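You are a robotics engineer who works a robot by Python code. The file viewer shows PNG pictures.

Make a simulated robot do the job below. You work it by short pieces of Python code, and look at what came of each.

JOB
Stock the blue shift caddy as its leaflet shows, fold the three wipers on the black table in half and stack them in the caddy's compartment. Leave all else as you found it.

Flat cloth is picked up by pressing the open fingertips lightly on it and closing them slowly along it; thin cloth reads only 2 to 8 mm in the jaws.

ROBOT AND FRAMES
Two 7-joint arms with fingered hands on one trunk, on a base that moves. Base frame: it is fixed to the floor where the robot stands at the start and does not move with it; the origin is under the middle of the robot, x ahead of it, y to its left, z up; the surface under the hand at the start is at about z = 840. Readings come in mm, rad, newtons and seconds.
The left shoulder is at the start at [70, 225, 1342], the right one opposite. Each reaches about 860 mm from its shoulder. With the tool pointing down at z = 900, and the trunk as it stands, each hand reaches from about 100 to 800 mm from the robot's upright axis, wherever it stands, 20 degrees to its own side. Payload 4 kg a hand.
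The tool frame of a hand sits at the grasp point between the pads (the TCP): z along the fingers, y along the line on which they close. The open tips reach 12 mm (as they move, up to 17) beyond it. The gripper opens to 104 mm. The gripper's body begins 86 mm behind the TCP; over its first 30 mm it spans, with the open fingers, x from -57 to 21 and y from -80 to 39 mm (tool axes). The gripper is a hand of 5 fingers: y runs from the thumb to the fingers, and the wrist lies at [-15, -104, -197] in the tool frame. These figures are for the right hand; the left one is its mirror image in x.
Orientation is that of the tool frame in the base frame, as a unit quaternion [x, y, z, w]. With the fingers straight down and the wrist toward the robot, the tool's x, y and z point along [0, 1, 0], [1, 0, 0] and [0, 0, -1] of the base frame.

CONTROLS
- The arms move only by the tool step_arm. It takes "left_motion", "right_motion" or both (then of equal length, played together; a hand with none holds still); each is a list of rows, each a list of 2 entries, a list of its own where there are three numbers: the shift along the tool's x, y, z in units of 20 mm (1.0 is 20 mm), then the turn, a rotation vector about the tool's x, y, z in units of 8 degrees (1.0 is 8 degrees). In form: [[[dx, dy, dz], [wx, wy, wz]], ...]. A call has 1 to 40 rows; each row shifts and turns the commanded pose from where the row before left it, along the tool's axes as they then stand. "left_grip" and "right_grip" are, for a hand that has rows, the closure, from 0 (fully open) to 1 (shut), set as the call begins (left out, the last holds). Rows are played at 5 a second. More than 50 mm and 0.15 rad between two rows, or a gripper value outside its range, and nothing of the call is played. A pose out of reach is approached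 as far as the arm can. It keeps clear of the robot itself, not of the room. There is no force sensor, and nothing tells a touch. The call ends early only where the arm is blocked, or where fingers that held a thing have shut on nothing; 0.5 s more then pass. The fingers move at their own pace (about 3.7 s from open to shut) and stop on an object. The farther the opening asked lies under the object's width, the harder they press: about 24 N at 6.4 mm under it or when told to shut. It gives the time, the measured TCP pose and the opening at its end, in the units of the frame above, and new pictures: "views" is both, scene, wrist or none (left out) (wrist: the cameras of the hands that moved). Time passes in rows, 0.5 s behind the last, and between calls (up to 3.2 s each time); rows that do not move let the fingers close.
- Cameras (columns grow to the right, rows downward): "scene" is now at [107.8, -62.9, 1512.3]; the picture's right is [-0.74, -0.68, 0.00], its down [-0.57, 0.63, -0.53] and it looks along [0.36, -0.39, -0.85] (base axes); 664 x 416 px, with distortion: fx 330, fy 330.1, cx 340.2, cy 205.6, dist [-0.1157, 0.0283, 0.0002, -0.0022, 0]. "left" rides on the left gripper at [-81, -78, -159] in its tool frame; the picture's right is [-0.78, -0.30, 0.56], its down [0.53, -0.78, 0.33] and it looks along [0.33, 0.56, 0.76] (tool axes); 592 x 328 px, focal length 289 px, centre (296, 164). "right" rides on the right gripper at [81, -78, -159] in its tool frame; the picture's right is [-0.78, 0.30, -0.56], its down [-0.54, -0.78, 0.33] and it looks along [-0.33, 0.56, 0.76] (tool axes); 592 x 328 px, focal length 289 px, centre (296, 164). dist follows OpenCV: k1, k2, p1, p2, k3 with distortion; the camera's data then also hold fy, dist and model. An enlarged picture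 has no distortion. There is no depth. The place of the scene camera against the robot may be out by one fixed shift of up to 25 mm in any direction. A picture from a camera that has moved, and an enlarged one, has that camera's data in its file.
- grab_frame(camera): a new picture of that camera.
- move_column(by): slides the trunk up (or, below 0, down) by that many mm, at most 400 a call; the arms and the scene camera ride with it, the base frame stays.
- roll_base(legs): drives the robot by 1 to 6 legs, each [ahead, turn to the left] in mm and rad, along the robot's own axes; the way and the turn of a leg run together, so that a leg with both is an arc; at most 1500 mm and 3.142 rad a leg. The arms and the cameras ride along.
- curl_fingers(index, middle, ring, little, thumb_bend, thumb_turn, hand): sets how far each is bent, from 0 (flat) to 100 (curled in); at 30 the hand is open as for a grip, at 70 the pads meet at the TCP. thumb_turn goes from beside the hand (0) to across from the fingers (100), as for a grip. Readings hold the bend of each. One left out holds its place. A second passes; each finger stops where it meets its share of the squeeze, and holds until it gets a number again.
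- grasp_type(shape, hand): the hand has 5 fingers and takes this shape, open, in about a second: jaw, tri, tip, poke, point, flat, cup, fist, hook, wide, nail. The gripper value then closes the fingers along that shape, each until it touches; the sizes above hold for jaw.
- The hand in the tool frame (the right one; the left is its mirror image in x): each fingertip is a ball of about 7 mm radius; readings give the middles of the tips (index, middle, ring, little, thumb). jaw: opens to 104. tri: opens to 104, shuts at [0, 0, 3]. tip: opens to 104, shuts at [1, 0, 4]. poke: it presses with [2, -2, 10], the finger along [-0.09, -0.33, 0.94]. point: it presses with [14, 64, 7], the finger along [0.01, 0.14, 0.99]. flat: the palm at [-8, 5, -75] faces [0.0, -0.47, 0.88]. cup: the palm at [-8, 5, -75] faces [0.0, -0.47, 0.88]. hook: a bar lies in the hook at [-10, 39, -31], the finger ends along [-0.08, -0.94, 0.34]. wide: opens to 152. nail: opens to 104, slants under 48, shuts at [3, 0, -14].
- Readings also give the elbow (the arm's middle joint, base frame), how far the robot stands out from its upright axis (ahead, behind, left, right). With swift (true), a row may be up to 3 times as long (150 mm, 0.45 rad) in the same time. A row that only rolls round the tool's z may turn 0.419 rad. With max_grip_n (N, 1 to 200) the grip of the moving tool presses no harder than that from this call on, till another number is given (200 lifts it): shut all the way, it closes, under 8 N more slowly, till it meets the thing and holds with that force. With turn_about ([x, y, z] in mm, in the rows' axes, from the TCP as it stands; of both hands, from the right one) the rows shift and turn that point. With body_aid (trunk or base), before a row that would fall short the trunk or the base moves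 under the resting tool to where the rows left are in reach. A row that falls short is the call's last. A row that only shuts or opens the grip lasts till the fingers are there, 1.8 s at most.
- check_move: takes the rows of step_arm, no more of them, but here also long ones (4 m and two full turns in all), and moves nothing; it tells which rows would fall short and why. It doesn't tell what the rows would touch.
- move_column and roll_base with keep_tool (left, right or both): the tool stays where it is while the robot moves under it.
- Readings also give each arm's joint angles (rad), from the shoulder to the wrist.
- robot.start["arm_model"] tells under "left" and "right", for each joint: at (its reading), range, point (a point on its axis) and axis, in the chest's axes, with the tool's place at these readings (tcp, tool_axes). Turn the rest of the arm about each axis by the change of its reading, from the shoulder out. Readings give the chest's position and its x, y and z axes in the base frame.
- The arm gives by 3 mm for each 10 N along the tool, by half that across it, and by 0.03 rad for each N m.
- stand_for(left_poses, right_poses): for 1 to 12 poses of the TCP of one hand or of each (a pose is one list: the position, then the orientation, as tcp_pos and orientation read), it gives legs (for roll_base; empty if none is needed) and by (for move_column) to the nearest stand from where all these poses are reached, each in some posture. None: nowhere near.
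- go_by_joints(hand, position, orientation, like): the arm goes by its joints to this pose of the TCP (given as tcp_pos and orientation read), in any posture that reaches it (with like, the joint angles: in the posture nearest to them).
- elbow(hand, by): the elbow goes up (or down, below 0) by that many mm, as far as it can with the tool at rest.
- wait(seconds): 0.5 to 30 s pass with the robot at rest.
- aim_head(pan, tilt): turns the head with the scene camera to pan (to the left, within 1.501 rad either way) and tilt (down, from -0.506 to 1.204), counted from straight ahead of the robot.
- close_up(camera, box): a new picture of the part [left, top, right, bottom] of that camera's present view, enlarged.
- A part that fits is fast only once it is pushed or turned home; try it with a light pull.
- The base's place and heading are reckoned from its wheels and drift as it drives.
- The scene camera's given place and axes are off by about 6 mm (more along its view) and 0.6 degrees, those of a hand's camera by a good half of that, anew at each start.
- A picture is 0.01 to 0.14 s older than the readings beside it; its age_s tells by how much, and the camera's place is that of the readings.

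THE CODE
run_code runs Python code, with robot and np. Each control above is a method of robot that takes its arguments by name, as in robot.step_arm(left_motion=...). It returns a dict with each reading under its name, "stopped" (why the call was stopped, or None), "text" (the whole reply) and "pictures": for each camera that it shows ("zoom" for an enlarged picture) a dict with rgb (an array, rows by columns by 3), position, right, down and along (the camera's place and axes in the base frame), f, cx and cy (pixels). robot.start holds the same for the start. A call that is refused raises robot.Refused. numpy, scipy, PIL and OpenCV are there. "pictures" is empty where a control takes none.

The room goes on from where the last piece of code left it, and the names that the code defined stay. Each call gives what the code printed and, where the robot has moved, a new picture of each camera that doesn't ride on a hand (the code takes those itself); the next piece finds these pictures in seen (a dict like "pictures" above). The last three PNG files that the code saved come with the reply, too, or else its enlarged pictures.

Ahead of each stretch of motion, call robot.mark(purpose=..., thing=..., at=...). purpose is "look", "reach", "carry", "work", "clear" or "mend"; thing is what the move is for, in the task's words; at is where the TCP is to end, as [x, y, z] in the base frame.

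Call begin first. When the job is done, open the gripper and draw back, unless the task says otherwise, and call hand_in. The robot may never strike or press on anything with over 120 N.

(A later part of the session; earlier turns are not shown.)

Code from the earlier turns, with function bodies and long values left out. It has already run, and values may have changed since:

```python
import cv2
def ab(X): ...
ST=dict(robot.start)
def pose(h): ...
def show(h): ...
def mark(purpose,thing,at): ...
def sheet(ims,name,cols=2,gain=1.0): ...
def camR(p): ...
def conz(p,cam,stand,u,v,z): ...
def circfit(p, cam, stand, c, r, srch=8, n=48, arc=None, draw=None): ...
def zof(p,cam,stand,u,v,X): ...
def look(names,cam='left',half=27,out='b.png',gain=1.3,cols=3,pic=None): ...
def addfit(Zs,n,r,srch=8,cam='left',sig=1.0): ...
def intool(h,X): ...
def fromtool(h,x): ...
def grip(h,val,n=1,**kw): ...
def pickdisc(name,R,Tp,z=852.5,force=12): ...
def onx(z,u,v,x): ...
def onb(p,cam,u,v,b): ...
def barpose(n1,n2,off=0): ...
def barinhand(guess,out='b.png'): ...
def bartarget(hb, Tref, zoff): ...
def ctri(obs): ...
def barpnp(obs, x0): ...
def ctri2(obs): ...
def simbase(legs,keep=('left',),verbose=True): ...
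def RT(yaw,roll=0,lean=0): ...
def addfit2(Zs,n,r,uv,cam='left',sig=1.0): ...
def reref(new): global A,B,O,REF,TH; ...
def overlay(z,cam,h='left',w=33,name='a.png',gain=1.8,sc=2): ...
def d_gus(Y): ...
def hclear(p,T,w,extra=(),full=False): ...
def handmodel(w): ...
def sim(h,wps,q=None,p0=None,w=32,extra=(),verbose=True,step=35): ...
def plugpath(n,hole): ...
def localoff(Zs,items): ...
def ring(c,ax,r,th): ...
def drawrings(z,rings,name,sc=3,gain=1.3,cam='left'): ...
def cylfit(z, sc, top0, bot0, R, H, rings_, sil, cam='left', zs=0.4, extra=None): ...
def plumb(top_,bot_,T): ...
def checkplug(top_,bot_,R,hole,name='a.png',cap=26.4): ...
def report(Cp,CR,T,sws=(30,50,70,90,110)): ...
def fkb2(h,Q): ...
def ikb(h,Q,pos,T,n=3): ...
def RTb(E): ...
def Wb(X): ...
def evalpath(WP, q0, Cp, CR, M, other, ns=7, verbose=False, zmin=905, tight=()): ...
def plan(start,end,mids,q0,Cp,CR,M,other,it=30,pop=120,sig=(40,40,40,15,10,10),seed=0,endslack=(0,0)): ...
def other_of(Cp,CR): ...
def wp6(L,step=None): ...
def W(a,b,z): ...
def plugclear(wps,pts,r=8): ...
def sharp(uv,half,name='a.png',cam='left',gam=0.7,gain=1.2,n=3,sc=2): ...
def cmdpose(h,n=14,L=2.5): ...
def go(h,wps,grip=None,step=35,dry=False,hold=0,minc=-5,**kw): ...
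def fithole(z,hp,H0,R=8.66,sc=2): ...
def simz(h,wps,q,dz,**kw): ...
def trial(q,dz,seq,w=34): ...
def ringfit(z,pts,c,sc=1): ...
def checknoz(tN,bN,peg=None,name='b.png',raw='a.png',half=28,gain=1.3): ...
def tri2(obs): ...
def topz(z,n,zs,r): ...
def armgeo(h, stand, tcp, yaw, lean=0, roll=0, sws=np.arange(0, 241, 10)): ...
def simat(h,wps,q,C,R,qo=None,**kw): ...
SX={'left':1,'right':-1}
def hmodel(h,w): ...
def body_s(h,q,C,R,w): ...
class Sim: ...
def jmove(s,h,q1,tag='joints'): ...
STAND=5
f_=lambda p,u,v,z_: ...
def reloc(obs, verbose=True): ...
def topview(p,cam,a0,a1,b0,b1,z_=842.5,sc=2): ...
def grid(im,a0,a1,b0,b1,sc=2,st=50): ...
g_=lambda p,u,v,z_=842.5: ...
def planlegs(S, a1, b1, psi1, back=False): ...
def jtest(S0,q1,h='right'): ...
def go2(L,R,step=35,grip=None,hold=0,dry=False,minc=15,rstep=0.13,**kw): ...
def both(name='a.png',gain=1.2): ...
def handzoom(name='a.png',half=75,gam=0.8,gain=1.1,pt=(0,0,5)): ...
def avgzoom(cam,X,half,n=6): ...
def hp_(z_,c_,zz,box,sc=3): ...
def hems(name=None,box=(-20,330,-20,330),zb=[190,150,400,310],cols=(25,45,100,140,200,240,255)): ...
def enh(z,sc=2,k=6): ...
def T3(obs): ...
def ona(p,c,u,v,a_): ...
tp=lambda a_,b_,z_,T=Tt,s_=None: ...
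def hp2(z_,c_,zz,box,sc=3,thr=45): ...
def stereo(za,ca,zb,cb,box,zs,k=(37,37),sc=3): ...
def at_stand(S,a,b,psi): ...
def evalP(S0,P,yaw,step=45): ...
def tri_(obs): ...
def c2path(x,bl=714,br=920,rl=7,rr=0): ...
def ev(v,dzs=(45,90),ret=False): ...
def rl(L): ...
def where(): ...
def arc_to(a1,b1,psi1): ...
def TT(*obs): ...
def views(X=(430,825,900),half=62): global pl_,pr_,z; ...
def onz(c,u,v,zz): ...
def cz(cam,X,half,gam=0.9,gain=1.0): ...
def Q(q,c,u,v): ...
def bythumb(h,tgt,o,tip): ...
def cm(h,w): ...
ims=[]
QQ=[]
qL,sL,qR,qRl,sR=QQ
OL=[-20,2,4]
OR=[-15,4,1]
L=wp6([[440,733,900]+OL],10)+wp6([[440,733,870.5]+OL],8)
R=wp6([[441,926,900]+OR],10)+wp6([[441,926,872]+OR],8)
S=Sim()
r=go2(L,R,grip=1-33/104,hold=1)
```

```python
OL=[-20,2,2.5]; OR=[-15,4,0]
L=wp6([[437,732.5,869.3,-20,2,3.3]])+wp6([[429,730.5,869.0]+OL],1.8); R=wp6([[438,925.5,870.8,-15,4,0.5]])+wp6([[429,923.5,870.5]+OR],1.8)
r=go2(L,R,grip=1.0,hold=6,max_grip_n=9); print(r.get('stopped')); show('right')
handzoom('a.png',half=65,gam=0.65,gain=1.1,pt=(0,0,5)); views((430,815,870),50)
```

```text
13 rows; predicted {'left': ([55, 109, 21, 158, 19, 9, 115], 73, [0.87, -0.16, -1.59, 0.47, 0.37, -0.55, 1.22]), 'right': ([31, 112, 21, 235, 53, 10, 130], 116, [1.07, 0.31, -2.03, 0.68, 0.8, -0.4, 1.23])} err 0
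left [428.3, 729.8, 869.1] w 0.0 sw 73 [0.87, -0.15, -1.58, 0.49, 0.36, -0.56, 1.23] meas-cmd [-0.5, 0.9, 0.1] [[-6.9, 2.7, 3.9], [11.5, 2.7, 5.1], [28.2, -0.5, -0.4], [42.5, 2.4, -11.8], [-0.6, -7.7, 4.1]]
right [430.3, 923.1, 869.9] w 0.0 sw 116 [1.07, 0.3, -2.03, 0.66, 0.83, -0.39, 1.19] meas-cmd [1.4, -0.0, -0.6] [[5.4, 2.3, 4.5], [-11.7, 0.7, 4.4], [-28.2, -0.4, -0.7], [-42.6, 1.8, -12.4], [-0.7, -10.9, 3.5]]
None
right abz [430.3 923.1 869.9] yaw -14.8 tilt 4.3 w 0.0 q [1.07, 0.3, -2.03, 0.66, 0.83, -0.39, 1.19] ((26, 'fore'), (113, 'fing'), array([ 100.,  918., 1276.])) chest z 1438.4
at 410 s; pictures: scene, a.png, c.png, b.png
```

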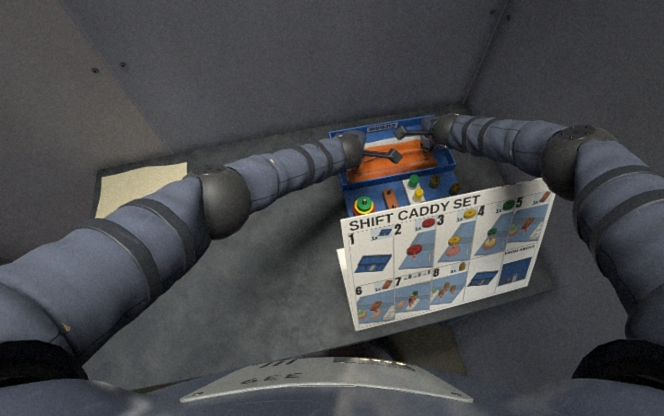

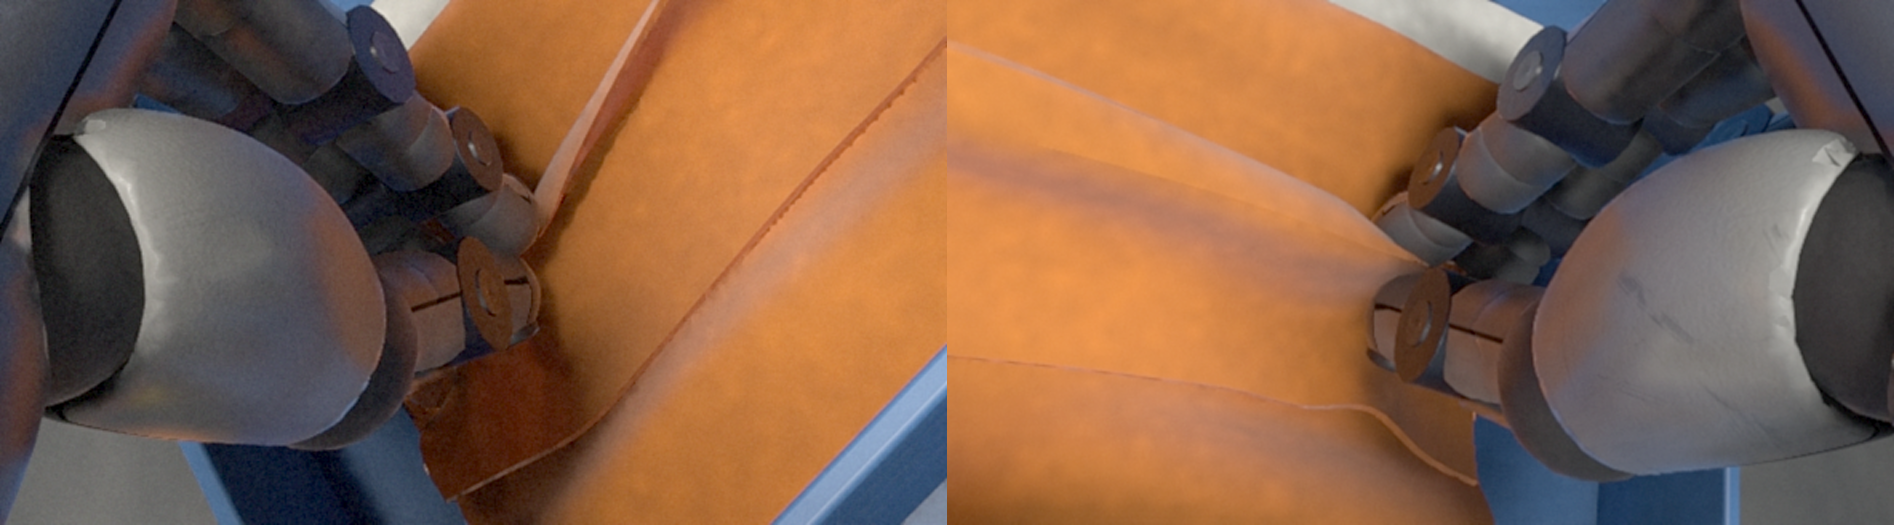

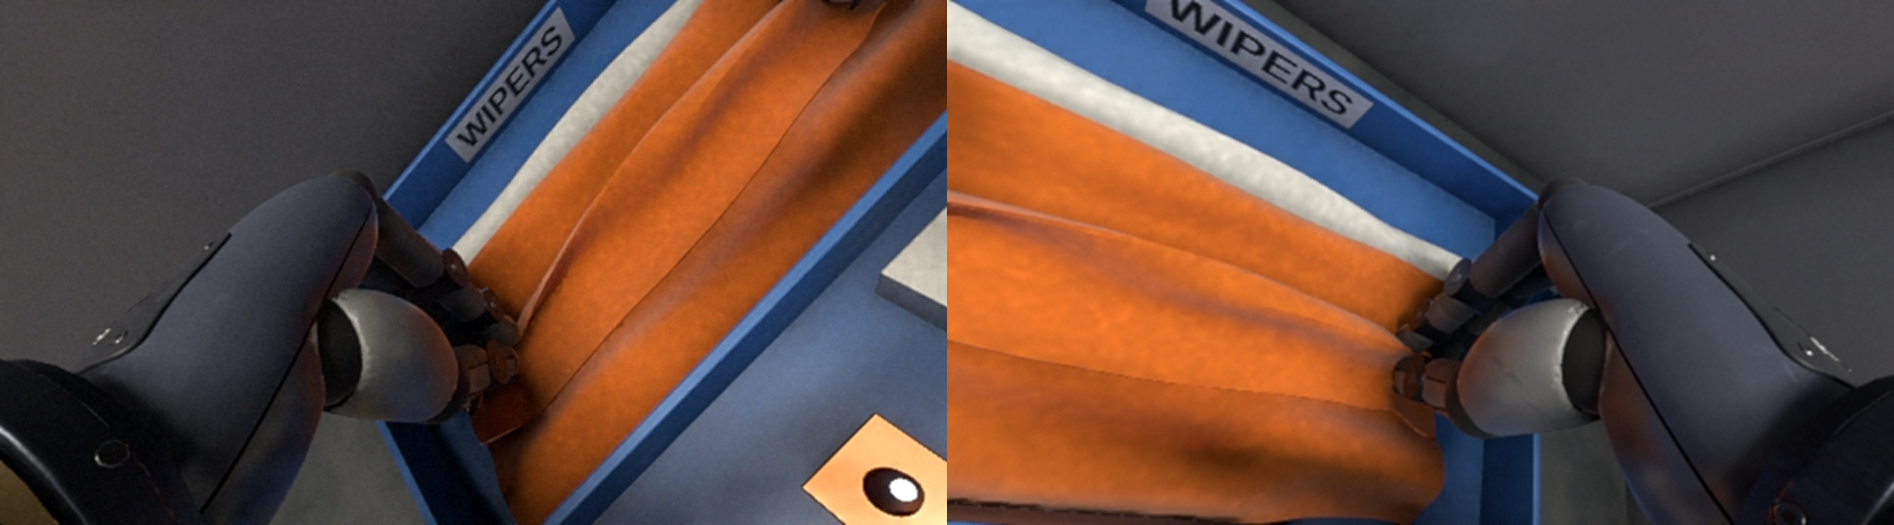

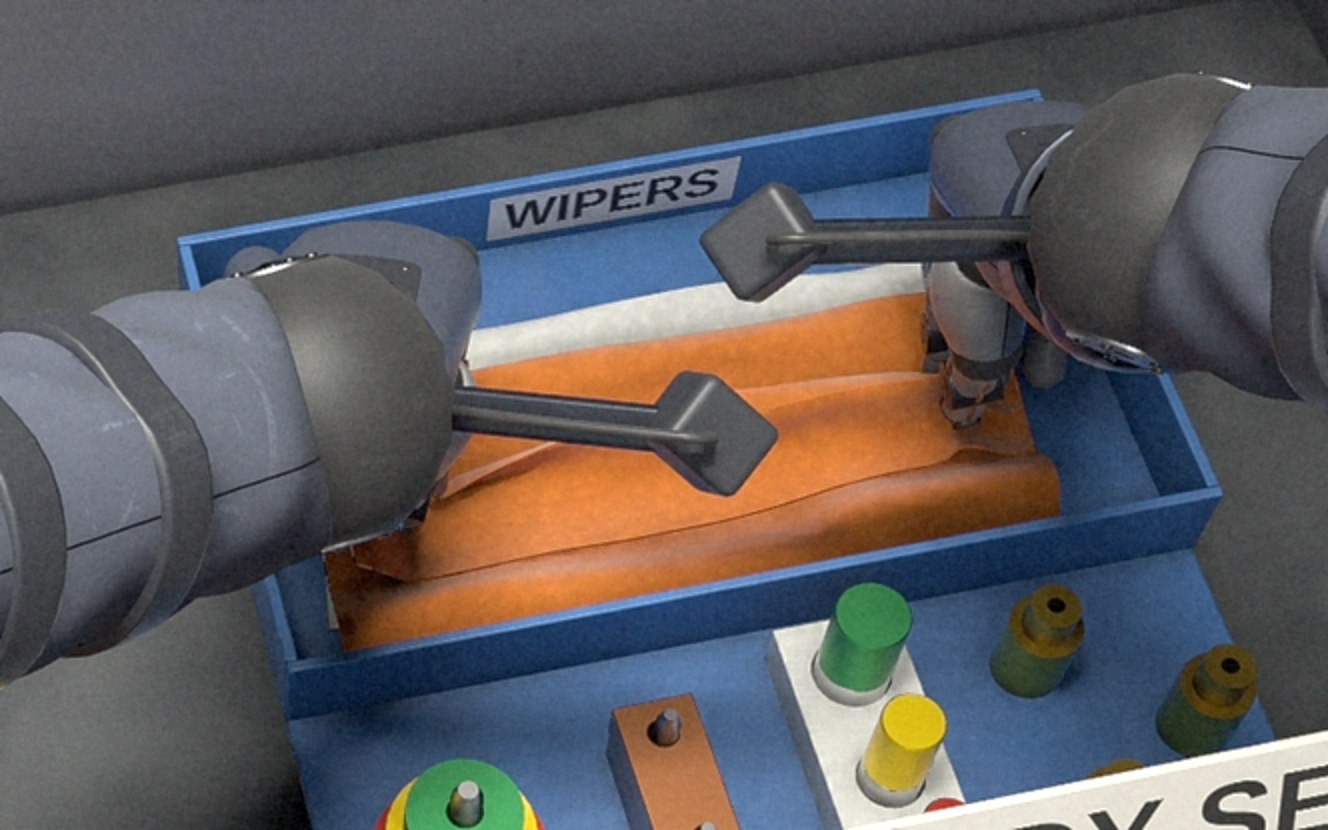

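```python
r=go2(wp6([[429,730,878]+OL],5)+wp6([[432,729,905,-19,3,2]],9),wp6([[429,924,879]+OR],5)+wp6([[432,925,906,-15,2,0]],9),hold=1); print(r.get('stopped')); show('right')
handzoom('a.png',half=65,gam=0.65,gain=1.1,pt=(0,0,5)); views((430,815,870),50)
```

```text
7 rows; predicted {'left': ([64, 113, 21, 164, 28, 16, 100], 73, [0.92, -0.04, -1.56, 0.73, 0.38, -0.7, 1.24]), 'right': ([37, 110, 21, 244, 54, 13, 125], 115, [1.15, 0.41, -2.02, 0.85, 0.79, -0.45, 1.25])} err 0
left [430.9, 728.1, 904.8] w 0.0 sw 75 [0.93, -0.04, -1.59, 0.74, 0.41, -0.69, 1.25] meas-cmd [-0.7, 1.2, -0.2] [[-6.9, 2.7, 3.9], [12.0, 0.1, 5.0], [28.2, -0.5, -0.4], [42.5, 2.4, -11.8], [-0.6, -7.7, 4.1]]
right [433.4, 924.1, 905.6] w 0.0 sw 116 [1.16, 0.4, -2.05, 0.84, 0.82, -0.44, 1.24] meas-cmd [1.6, 0.4, -0.4] [[5.4, 2.3, 4.5], [-11.7, 0.7, 4.4], [-28.2, -0.4, -0.7], [-42.6, 1.8, -12.4], [-0.7, -10.9, 3.5]]
None
right abz [433.4 924.1 905.6] yaw -14.7 tilt 2.1 w 0.0 q [1.16, 0.4, -2.05, 0.84, 0.82, -0.44, 1.24] ((52, 'fore'), (107, 'upper'), array([  99.,  947., 1306.])) chest z 1438.6
at 412 s; pictures: scene, a.png, c.png, b.png
```

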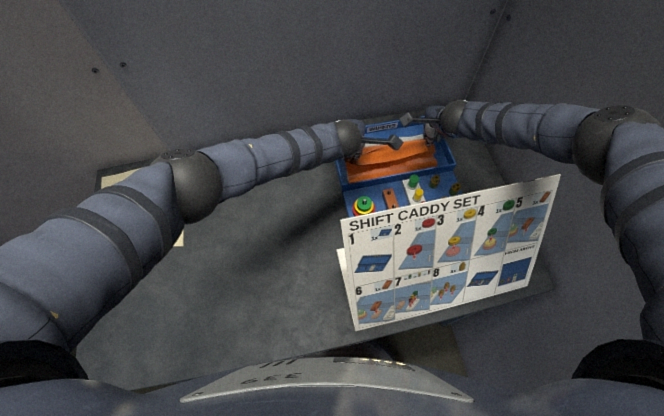

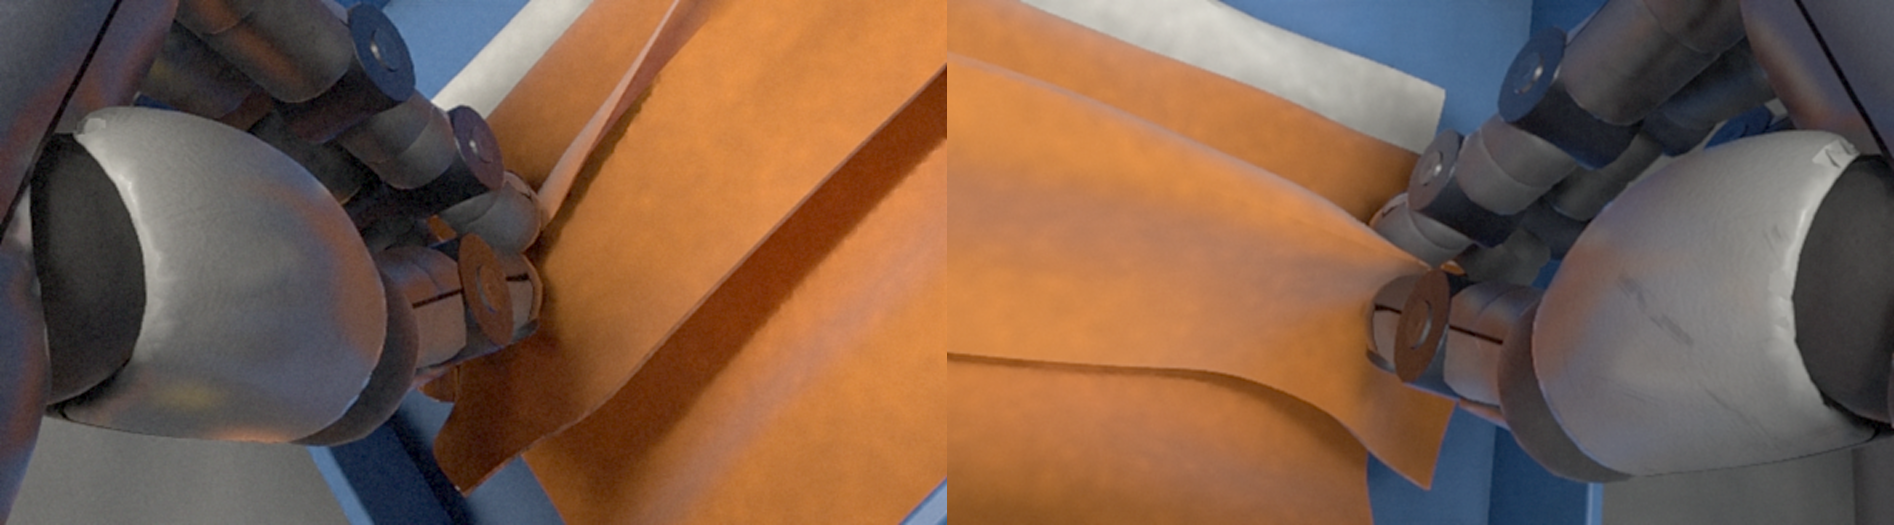

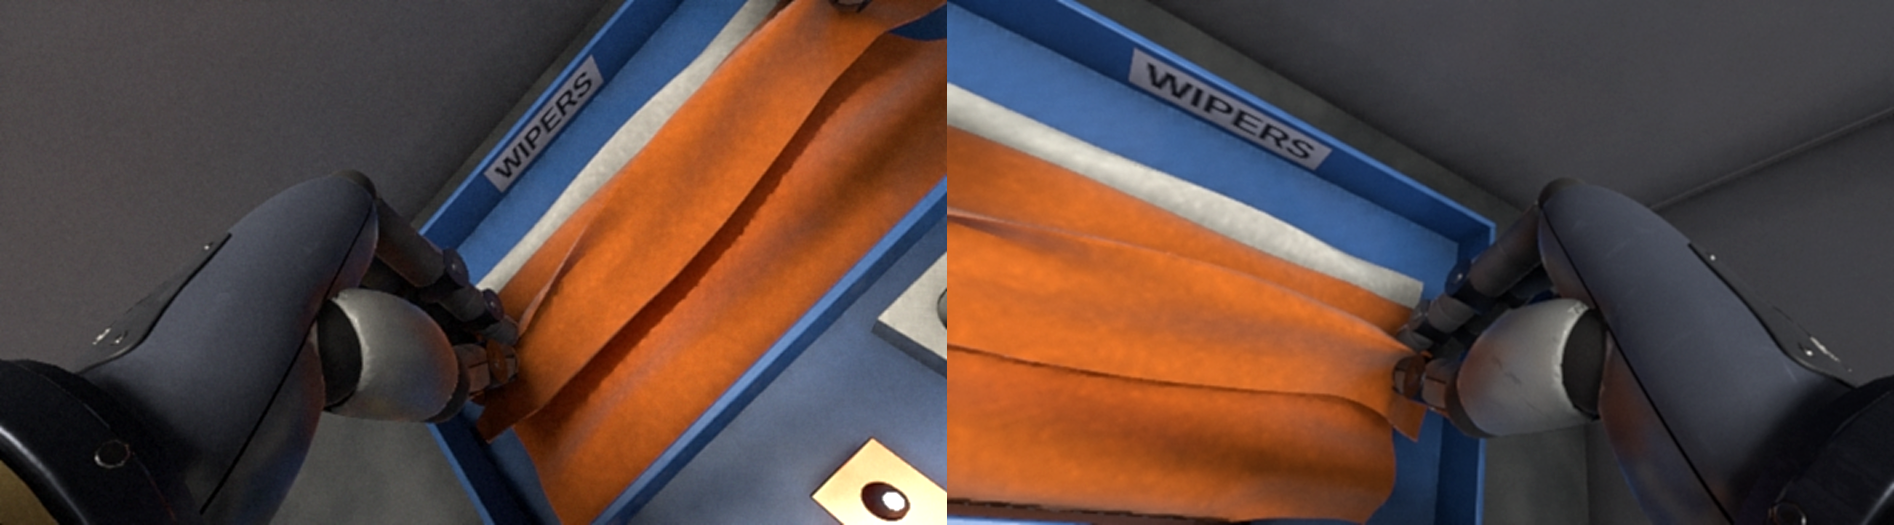

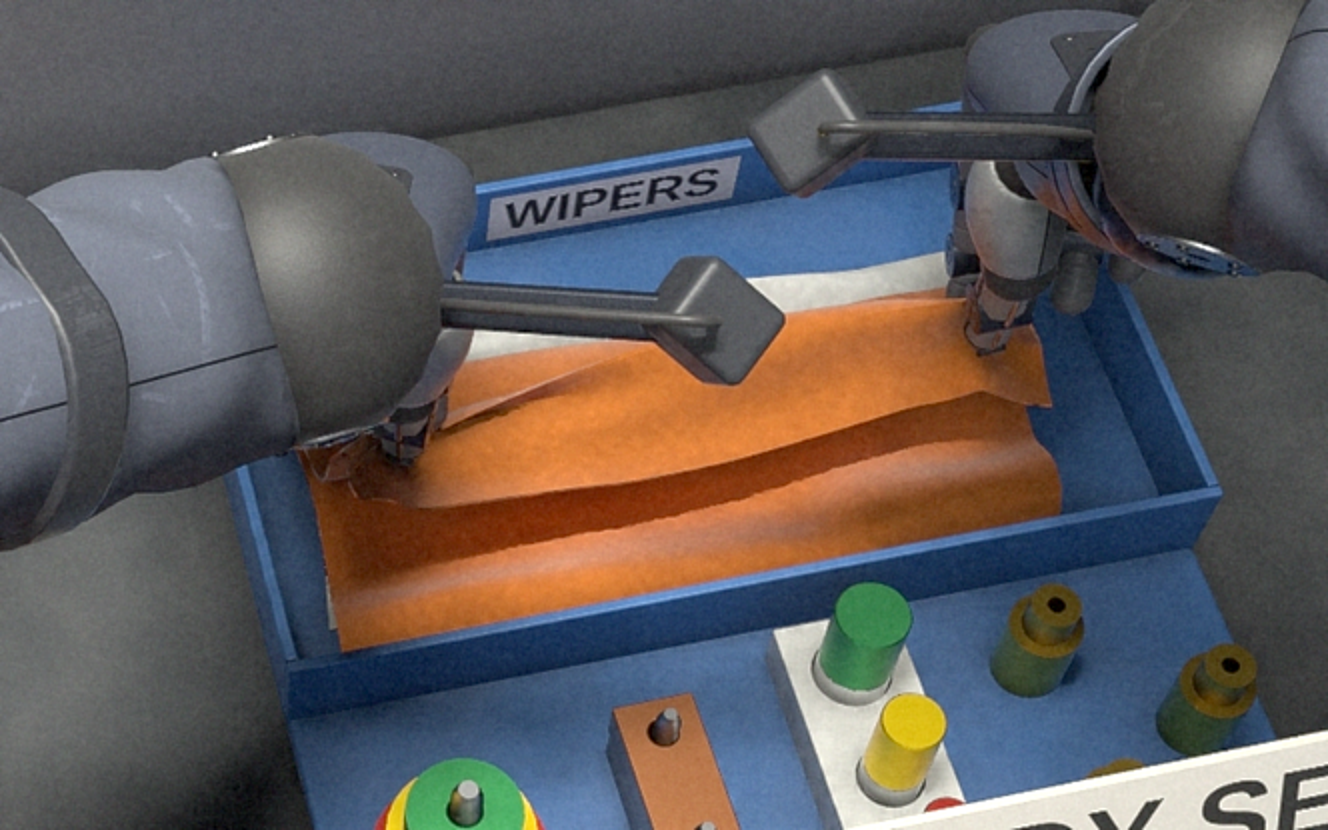

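```python
print('TL',TT(('s',355,496),('l',490,443)),'TR',TT(('s',1052,407),('r',1417,443)))
for zz in (880,890,900):
    print(zz,'s',[onz(*o,zz)[:2] for o in [('s',430,508),('s',600,488),('s',780,446),('s',900,409),('s',980,393)]])
    print(zz,'l',[onz(*o,zz)[:2] for o in [('l',545,405),('l',640,305),('l',740,207),('l',830,90),('l',890,32)]])
    print(zz,'r',[onz(*o,zz)[:2] for o in [('r',960,349),('r',1100,374),('r',1250,392),('r',1350,398)]])
print('low hem',[onz(*o,853)[:2] for o in [('r',1000,501),('r',1200,518),('r',1366,522)]], 'side',onz('s',340,648,856),onz('s',1059,512,862))
print('fold',[onz(*o,858)[:2] for o in [('l',505,290),('l',560,225),('r',950,122),('r',1200,214),('r',1405,303)]])
```

```text
TL ([402.3, 705.6, 903.4], [0.2, 0.2]) TR ([399.4, 941.6, 883.2], [0.9, 0.9])
880 s [[408.0, 732.5], [403.2, 788.2], [405.9, 850.1], [411.2, 893.2], [411.5, 921.1]]
880 l [[406.4, 726.4], [406.8, 783.9], [405.0, 838.9], [411.6, 896.8], [410.3, 926.7]]
880 r [[403.8, 785.5], [404.1, 819.8], [407.6, 867.3], [413.0, 908.5]]
890 s [[401.6, 730.3], [396.9, 785.2], [399.6, 846.3], [404.8, 888.8], [405.0, 916.3]]
890 l [[402.4, 728.6], [402.7, 783.0], [401.0, 835.1], [407.3, 889.9], [406.0, 918.2]]
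890 r [[402.6, 787.3], [402.8, 819.7], [406.1, 864.6], [411.2, 903.5]]
900 s [[395.2, 728.1], [390.5, 782.2], [393.2, 842.4], [398.3, 884.3], [398.6, 911.4]]
900 l [[398.3, 730.8], [398.6, 782.1], [397.0, 831.2], [402.9, 882.9], [401.7, 909.7]]
900 r [[401.3, 789.1], [401.6, 819.7], [404.7, 861.9], [409.5, 898.5]]
low hem [[365.1, 807.7], [363.7, 868.3], [366.0, 939.9]] side [377.2, 695.8, 856.0] [371.5, 938.8, 862.0]
fold [[476.8, 745.8], [479.2, 792.3], [480.0, 748.3], [480.1, 832.5], [472.3, 943.1]]
at 412 s; pictures: none, as the robot has not moved
```

```python
mark('work','orange wiper',W(406,724,883))
L=wp6([[418,726,900,-18,3,0],[407,724,894,-17,3,-2],[406,724,883,-17,3,-2]],6); R=wp6([[419,925,903,-15,2,-2],[407,925,898,-15,2,-4],[405,925,887,-15,2,-4]],6)
r=go2(L,R,hold=1); print(r.get('stopped')); show('right')
handzoom('a.png',half=80,gam=0.65,gain=1.1,pt=(0,-10,10)); views((430,815,870),50)
```

```text
9 rows; predicted {'left': ([67, 126, 21, 168, 34, 22, 93], 73, [0.89, -0.06, -1.59, 0.72, 0.43, -0.74, 1.26]), 'right': ([42, 100, 21, 258, 50, 15, 124], 117, [1.15, 0.42, -2.07, 0.88, 0.89, -0.44, 1.2])} err 0
left [404.8, 724.1, 883.5] w 0.0 sw 72 [0.89, -0.05, -1.57, 0.74, 0.42, -0.74, 1.26] meas-cmd [-1.2, 0.3, 0.5] [[-6.9, 4.4, 5.0], [12.0, 0.1, 5.0], [28.2, -0.5, -0.4], [42.5, 2.4, -11.8], [-0.2, -7.0, 4.2]]
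right [406.0, 923.7, 886.3] w 0.0 sw 117 [1.14, 0.42, -2.05, 0.87, 0.9, -0.44, 1.18] meas-cmd [1.4, 0.8, -0.7] [[5.4, 2.3, 4.5], [-11.7, 0.7, 4.4], [-28.2, -0.4, -0.7], [-42.6, 1.8, -12.4], [-0.7, -10.9, 3.5]]
None
right abz [406.  923.7 886.3] yaw -14.7 tilt 4.7 w 0.0 q [1.14, 0.42, -2.05, 0.87, 0.9, -0.44, 1.18] ((37, 'fore'), (101, 'upper'), array([  92.,  953., 1301.])) chest z 1438.6
at 414 s; pictures: scene, a.png, c.png, b.png
```

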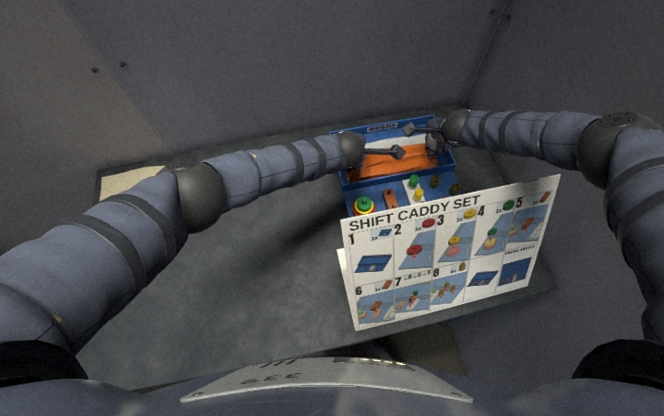

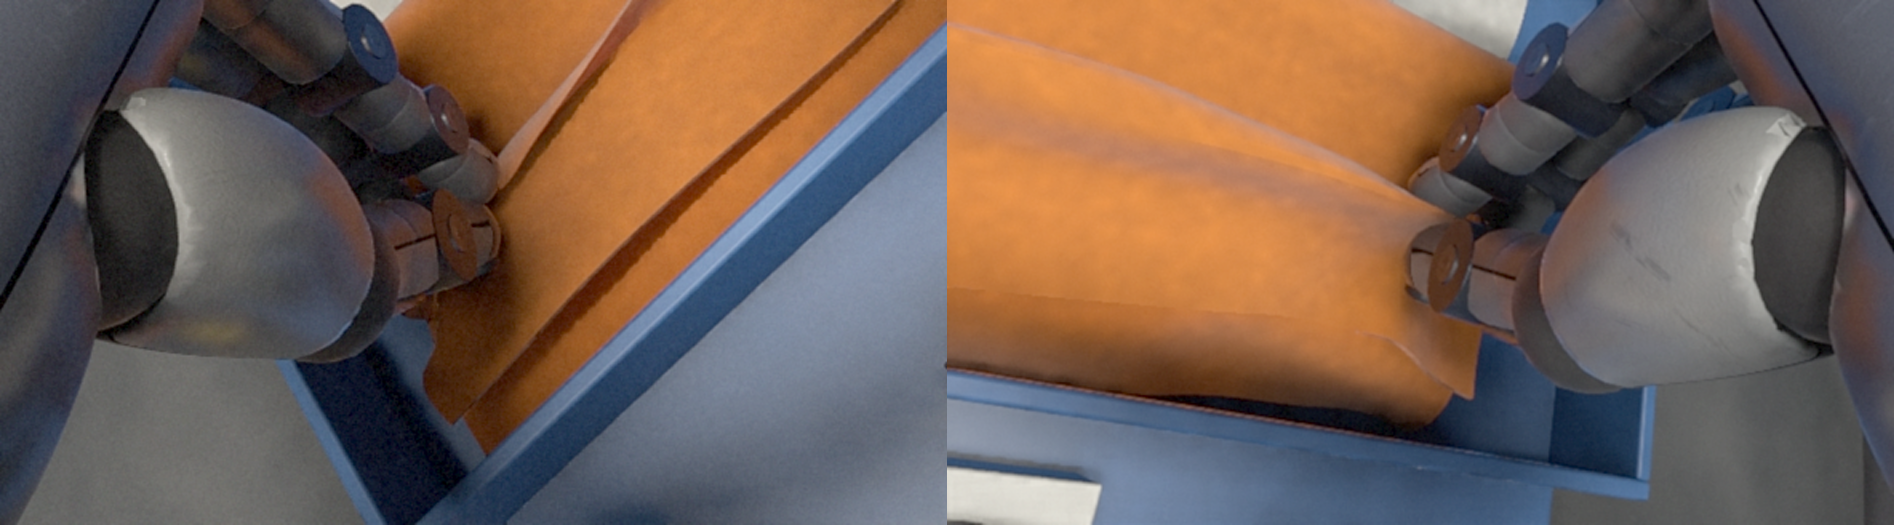

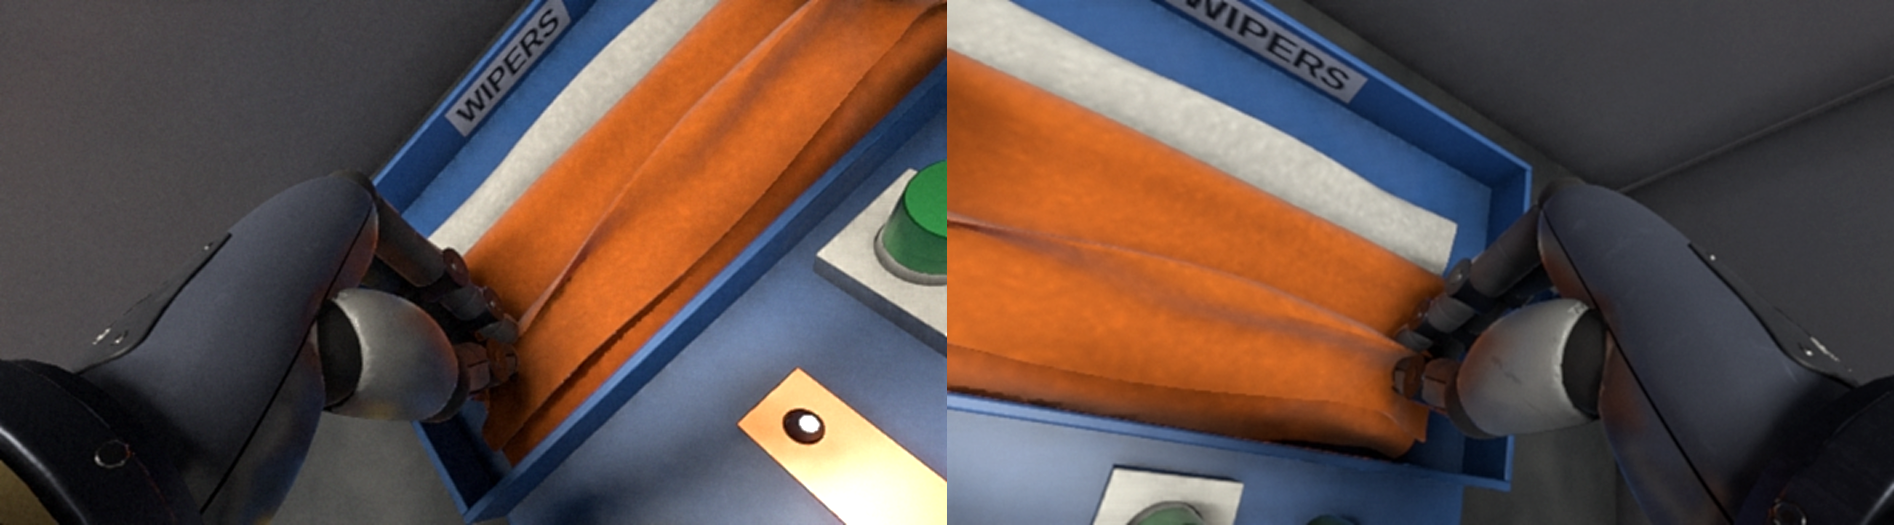

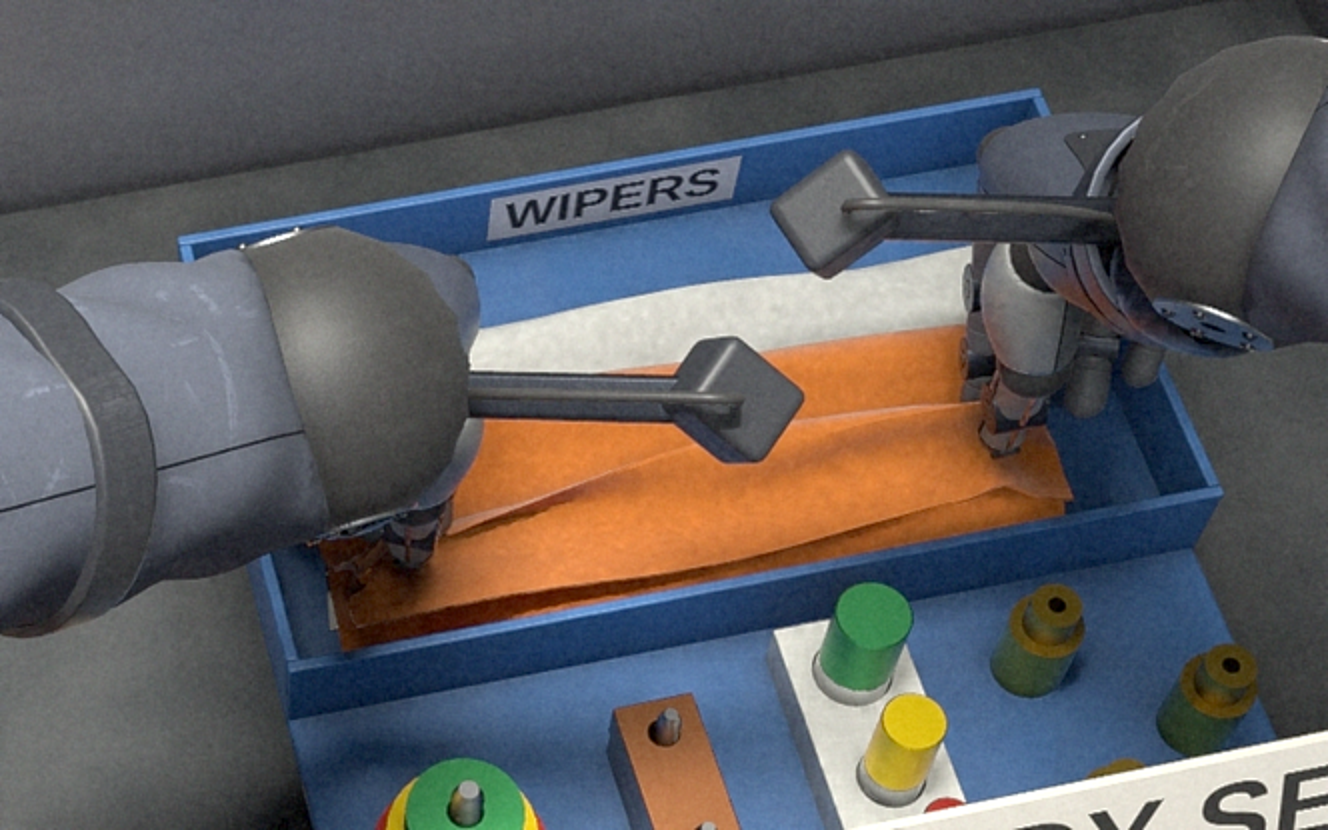

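```python
print('fold',[onz(*o,862)[:2] for o in [('l',468,256),('l',600,115),('l',715,3),('r',950,52),('r',1200,163),('r',1440,275),('s',620,370),('s',800,346),('s',960,324)]])
print('TL',TT(('s',352,628),('l',493,454)),'TR',TT(('s',1074,500),('r',1424,442)))
print('low',[onz(*o,856)[:2] for o in [('r',1100,408),('r',1250,440),('r',1395,459)]])
```

```text
fold [[461.5, 740.6], [461.7, 836.8], [457.4, 908.2], [463.4, 745.4], [460.5, 823.5], [453.1, 944.9], [459.5, 813.5], [455.5, 876.4], [452.1, 932.9]]
TL ([373.6, 697.7, 874.9], [0.9, 0.9]) TR ([371.6, 942.8, 868.6], [0.8, 0.8])
low [[365.4, 822.5], [362.4, 873.1], [363.2, 937.9]]
at 414 s; pictures: none, as the robot has not moved
```

```python
S=Sim()
S.arms(wp6([[435,724,1000,-18,4,0],[440,722,1100,-18,6,0],[430,400,1110,-12,6,2]]),wp6([[435,922,1000,-18,1,0],[440,920,1100,-18,0,0],[420,598,1110,-12,-1,2]]))
S0=Sim(S)
print('--- from P'); 
for a_,b_ in [(340,520),(370,540),(390,570)]:
    S=Sim(S0); S.v=False; S.arms(wp6([[a_,b_-212,852,-12,1,0.3]]),wp6([[a_,b_,852,-12,0,0.3]])); print(a_,b_,S.log[-1][0].round(),S.log[-1][1].round(),round(S.log[-1][2]))
print('--- back'); S=Sim(S0); S.base([[-215,0]])
S.arms(wp6([[262,315,1045,-12,5,3],[170,315,950,-12,4,1],[70,315,865,-12,4,0],[135,305,852,-12,1,0],[135,305,1010,-12,4,1]]),wp6([[262,513,1045,-12,-1,3],[170,513,950,-12,-1,1],[70,513,865,-12,-1,0],[135,517,852,-12,0,0],[135,517,1010,-12,0,1]]))
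```

```text
arms0 | stand [-169.0, 542.0, 1439.0] -13 err 0
    l [435, 724, 1000] y-18 leaf/wall/oth/body/lim/sv/q6 [78, 109, 21, 176, 39, 25, 74] sw 74 [1.05, 0.11, -1.51, 1.1, 0.52, -0.96, 1.21]
    r [435, 922, 1000] y-18 leaf/wall/oth/body/lim/sv/q6 [55, 67, 21, 264, 52, 16, 105] sw 112 [1.35, 0.55, -2.01, 1.18, 0.83, -0.65, 1.3]
arms1 | stand [-169.0, 542.0, 1439.0] -13 err 0
    l [440, 722, 1100] y-18 leaf/wall/oth/body/lim/sv/q6 [151, 104, 22, 214, 53, 33, 58] sw 74 [1.18, 0.2, -1.44, 1.31, 0.65, -1.12, 1.17]
    r [440, 920, 1100] y-18 leaf/wall/oth/body/lim/sv/q6 [134, 44, 22, 287, 56, 24, 92] sw 109 [1.54, 0.64, -1.98, 1.36, 0.98, -0.78, 1.19]
arms2 | stand [-169.0, 542.0, 1439.0] -13 err 0
    l [430, 400, 1110] y-12 leaf/wall/oth/body/lim/sv/q6 [211, 105, 11, 236, 61, 33, 56] sw 90 [1.07, 1.11, -1.39, 1.91, 0.73, -0.9, 1.09]
    r [420, 598, 1110] y-12 leaf/wall/oth/body/lim/sv/q6 [198, 48, 11, 236, 46, 28, 54] sw 102 [1.49, 0.06, -1.9, 1.42, 0.81, -1.16, 1.64]
--- from P
340 520 [226. 123.  11. 243.  61.  25.  83.] [-10. 136.  11. 142.  11.  24.  54.] 0
370 540 [224. 121.  11. 263.  62.  25.  83.] [ -6. 134.  11. 146.  10.  20.  55.] 0
390 570 [214. 120.  11. 258.  62.  26.  83.] [  1. 133.  11. 154.  14.  18.  55.] 0
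--- back
leg | stand [-379.0, 494.0, 1439.0] -13 err 0
    l [220, 352, 1110] y-12 leaf/wall/oth/body/lim/sv/q6 [254, 140, 11, 289, 61, 33, 80] sw 90 [1.07, 1.11, -1.39, 1.91, 0.73, -0.9, 1.09]
    r [210, 550, 1110] y-12 leaf/wall/oth/body/lim/sv/q6 [47, 154, 11, 236, 46, 38, 54] sw 102 [1.49, 0.06, -1.9, 1.42, 0.81, -1.16, 1.64]
arms0 | stand [-379.0, 494.0, 1439.0] -13 err 0
    l [262, 315, 1045] y-12 leaf/wall/oth/body/lim/sv/q6 [263, 286, 11, 293, 65, 26, 84] sw 94 [1.0, 1.05, -1.43, 1.64, 0.71, -0.68, 1.0]
    r [262, 513, 1045] y-12 leaf/wall/oth/body/lim/sv/q6 [57, 270, 11, 218, 23, 27, 57] sw 101 [1.33, -0.17, -1.93, 0.94, 0.79, -0.98, 1.53]
arms1 | stand [-379.0, 494.0, 1439.0] -13 err 0
    l [170, 315, 950] y-12 leaf/wall/oth/body/lim/sv/q6 [251, 299, 11, 267, 77, 26, 103] sw 97 [0.71, 1.05, -1.43, 1.74, 0.29, -0.67, 1.33]
    r [170, 513, 950] y-12 leaf/wall/oth/body/lim/sv/q6 [59, 302, 11, 199, 25, 28, 66] sw 99 [1.19, -0.1, -2.05, 1.15, 0.58, -1.04, 1.81]
arms2 | stand [-379.0, 494.0, 1439.0] -13 err 0
    l [70, 315, 865] y-12 leaf/wall/oth/body/lim/sv/q6 [255, 391, 11, 179, 76, 29, 102] sw 100 [0.39, 1.0, -1.39, 1.73, -0.15, -0.68, 1.63]
    r [70, 513, 865] y-12 leaf/wall/oth/body/lim/sv/q6 [52, 310, 11, 164, 31, 35, 60] sw 95 [1.0, -0.07, -2.17, 1.24, 0.36, -1.1, 2.04]
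arms3 | stand [-379.0, 494.0, 1439.0] -13 err 0
    l [135, 305, 852] y-12 leaf/wall/oth/body/lim/sv/q6 [246, 412, 11, 195, 83, 29, 104] sw 99 [0.53, 0.92, -1.42, 1.53, 0.0, -0.6, 1.5]
    r [135, 517, 852] y-12 leaf/wall/oth/body/lim/sv/q6 [53, 317, 11, 161, 23, 28, 64] sw 98 [0.98, -0.17, -2.15, 0.9, 0.47, -0.91, 1.87]
arms4 | stand [-379.0, 494.0, 1439.0] -13 err 0
    l [135, 305, 1010] y-12 leaf/wall/oth/body/lim/sv/q6 [250, 412, 15, 242, 51, 29, 93] sw 99 [0.74, 1.22, -1.41, 2.0, 0.33, -0.77, 1.34]
    r [135, 517, 1010] y-12 leaf/wall/oth/body/lim/sv/q6 [50, 283, 15, 171, 26, 31, 47] sw 100 [1.31, -0.02, -2.02, 1.47, 0.62, -1.23, 1.87]
at 414 s; pictures: none, as the robot has not moved
```

```python
mark('mend','orange wiper',W(440,722,1100))
r=go2(wp6([[430,724,940,-18,4,0],[440,723,1020,-18,5,0],[440,722,1100,-18,6,0]],24),wp6([[430,923,940,-17,1,0],[440,921,1020,-18,0,0],[440,919,1100,-18,0,0]],24),hold=1); print(r.get('stopped')); show('right')
views((420,820,900),60)
```

```text
12 rows; predicted {'left': ([77, 104, 21, 174, 38, 24, 58], 75, [1.18, 0.2, -1.44, 1.31, 0.65, -1.12, 1.18]), 'right': ([51, 44, 21, 261, 52, 16, 92], 109, [1.54, 0.64, -1.98, 1.36, 0.98, -0.78, 1.19])} err 0
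left [440.3, 721.3, 1099.5] w 0.0 sw 74 [1.17, 0.2, -1.43, 1.31, 0.64, -1.13, 1.17] meas-cmd [0.5, 0.6, -0.5] [[-6.9, 4.4, 5.0], [12.0, 0.1, 5.0], [28.2, -0.5, -0.4], [42.5, 2.4, -11.8], [-0.2, -7.0, 4.2]]
right [442.0, 918.6, 1099.2] w 0.0 sw 110 [1.54, 0.63, -1.99, 1.35, 1.0, -0.78, 1.18] meas-cmd [2.0, -0.3, -0.8] [[5.4, 2.3, 4.5], [-11.7, 0.7, 4.4], [-28.2, -0.4, -0.7], [-42.6, 1.8, -12.4], [-0.7, -10.9, 3.5]]
None
right abz [ 442.   918.6 1099.2] yaw -17.7 tilt 0.6 w 0.0 q [1.54, 0.63, -1.99, 1.35, 1.0, -0.78, 1.18] ((196, 'fore'), (40, 'upper'), array([  80., 1014., 1425.])) chest z 1440.4
at 418 s; pictures: scene, c.png, b.png
```

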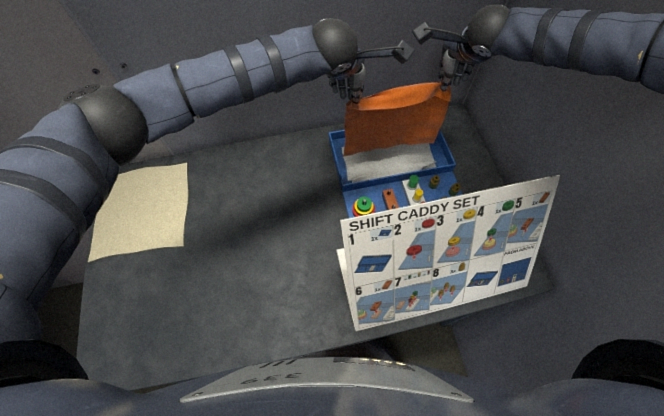

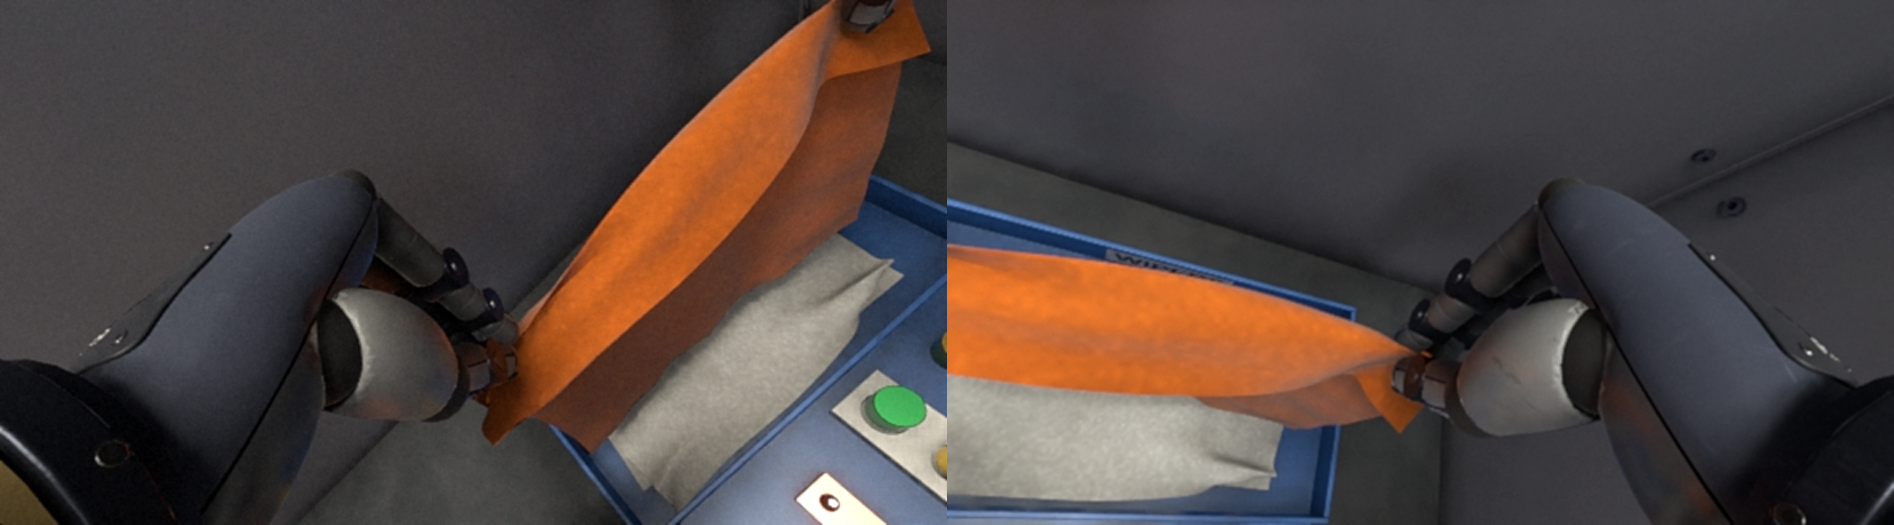

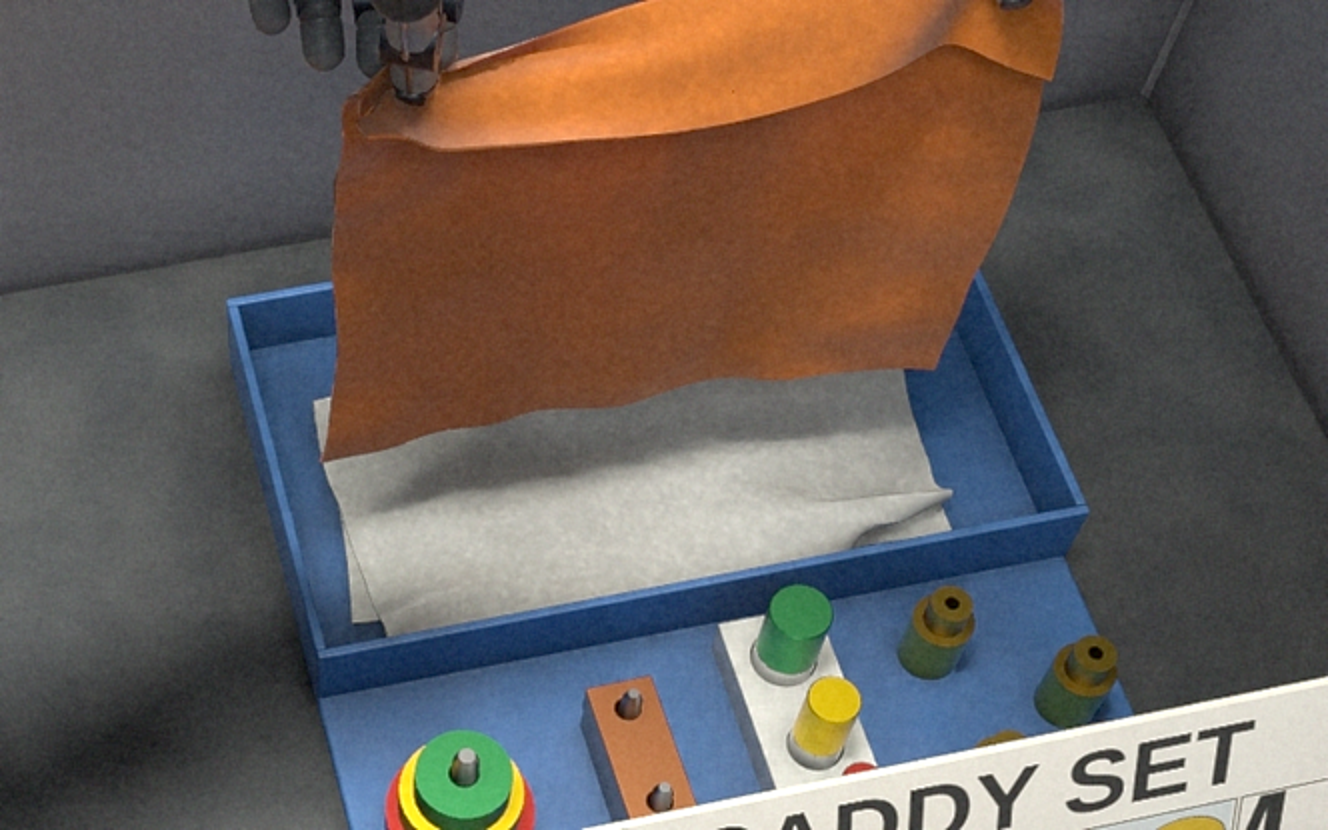

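```python
print('oBL',TT(('s',324,461),('l',592,455)),'oBR',TT(('s',936,368),('l',858,218)))
print('oTL',TT(('s',360,137),('l',494,445)),'oTR',TT(('s',1052,80),('l',930,50),('r',1399,433)))
print('white horn',TT(('s',952,491),('l',893,260),('r',1277,475)),'BR',onz('l',904,276,850.5),'TL',onz('l',678,510,851.5),'BL',onz('l',643,489,850.5))
q1,i1=cz('left',(385,705,852),30,0.8); q2,i2=cz('right',(390,930,852),26,0.8); sheet([cv2.resize(i,(888,492),interpolation=cv2.INTER_CUBIC) for i in (i1,i2)],'a.png',cols=2)
```

```text
oBL ([422.8, 692.3, 912.8], [1.6, 1.6]) oBR ([415.7, 935.1, 910.0], [0.7, 0.7])
oTL ([411.0, 698.2, 1094.8], [0.7, 0.7]) oTR ([411.7, 930.4, 1066.9], [0.6, 0.9, 0.3])
white horn ([389.0, 944.9, 860.5], [0.1, 0.3, 0.3]) BR [378.4, 943.0, 850.5] TL [366.6, 706.6, 851.5] BL [391.8, 696.7, 850.5]
at 418 s; pictures: a.png
```

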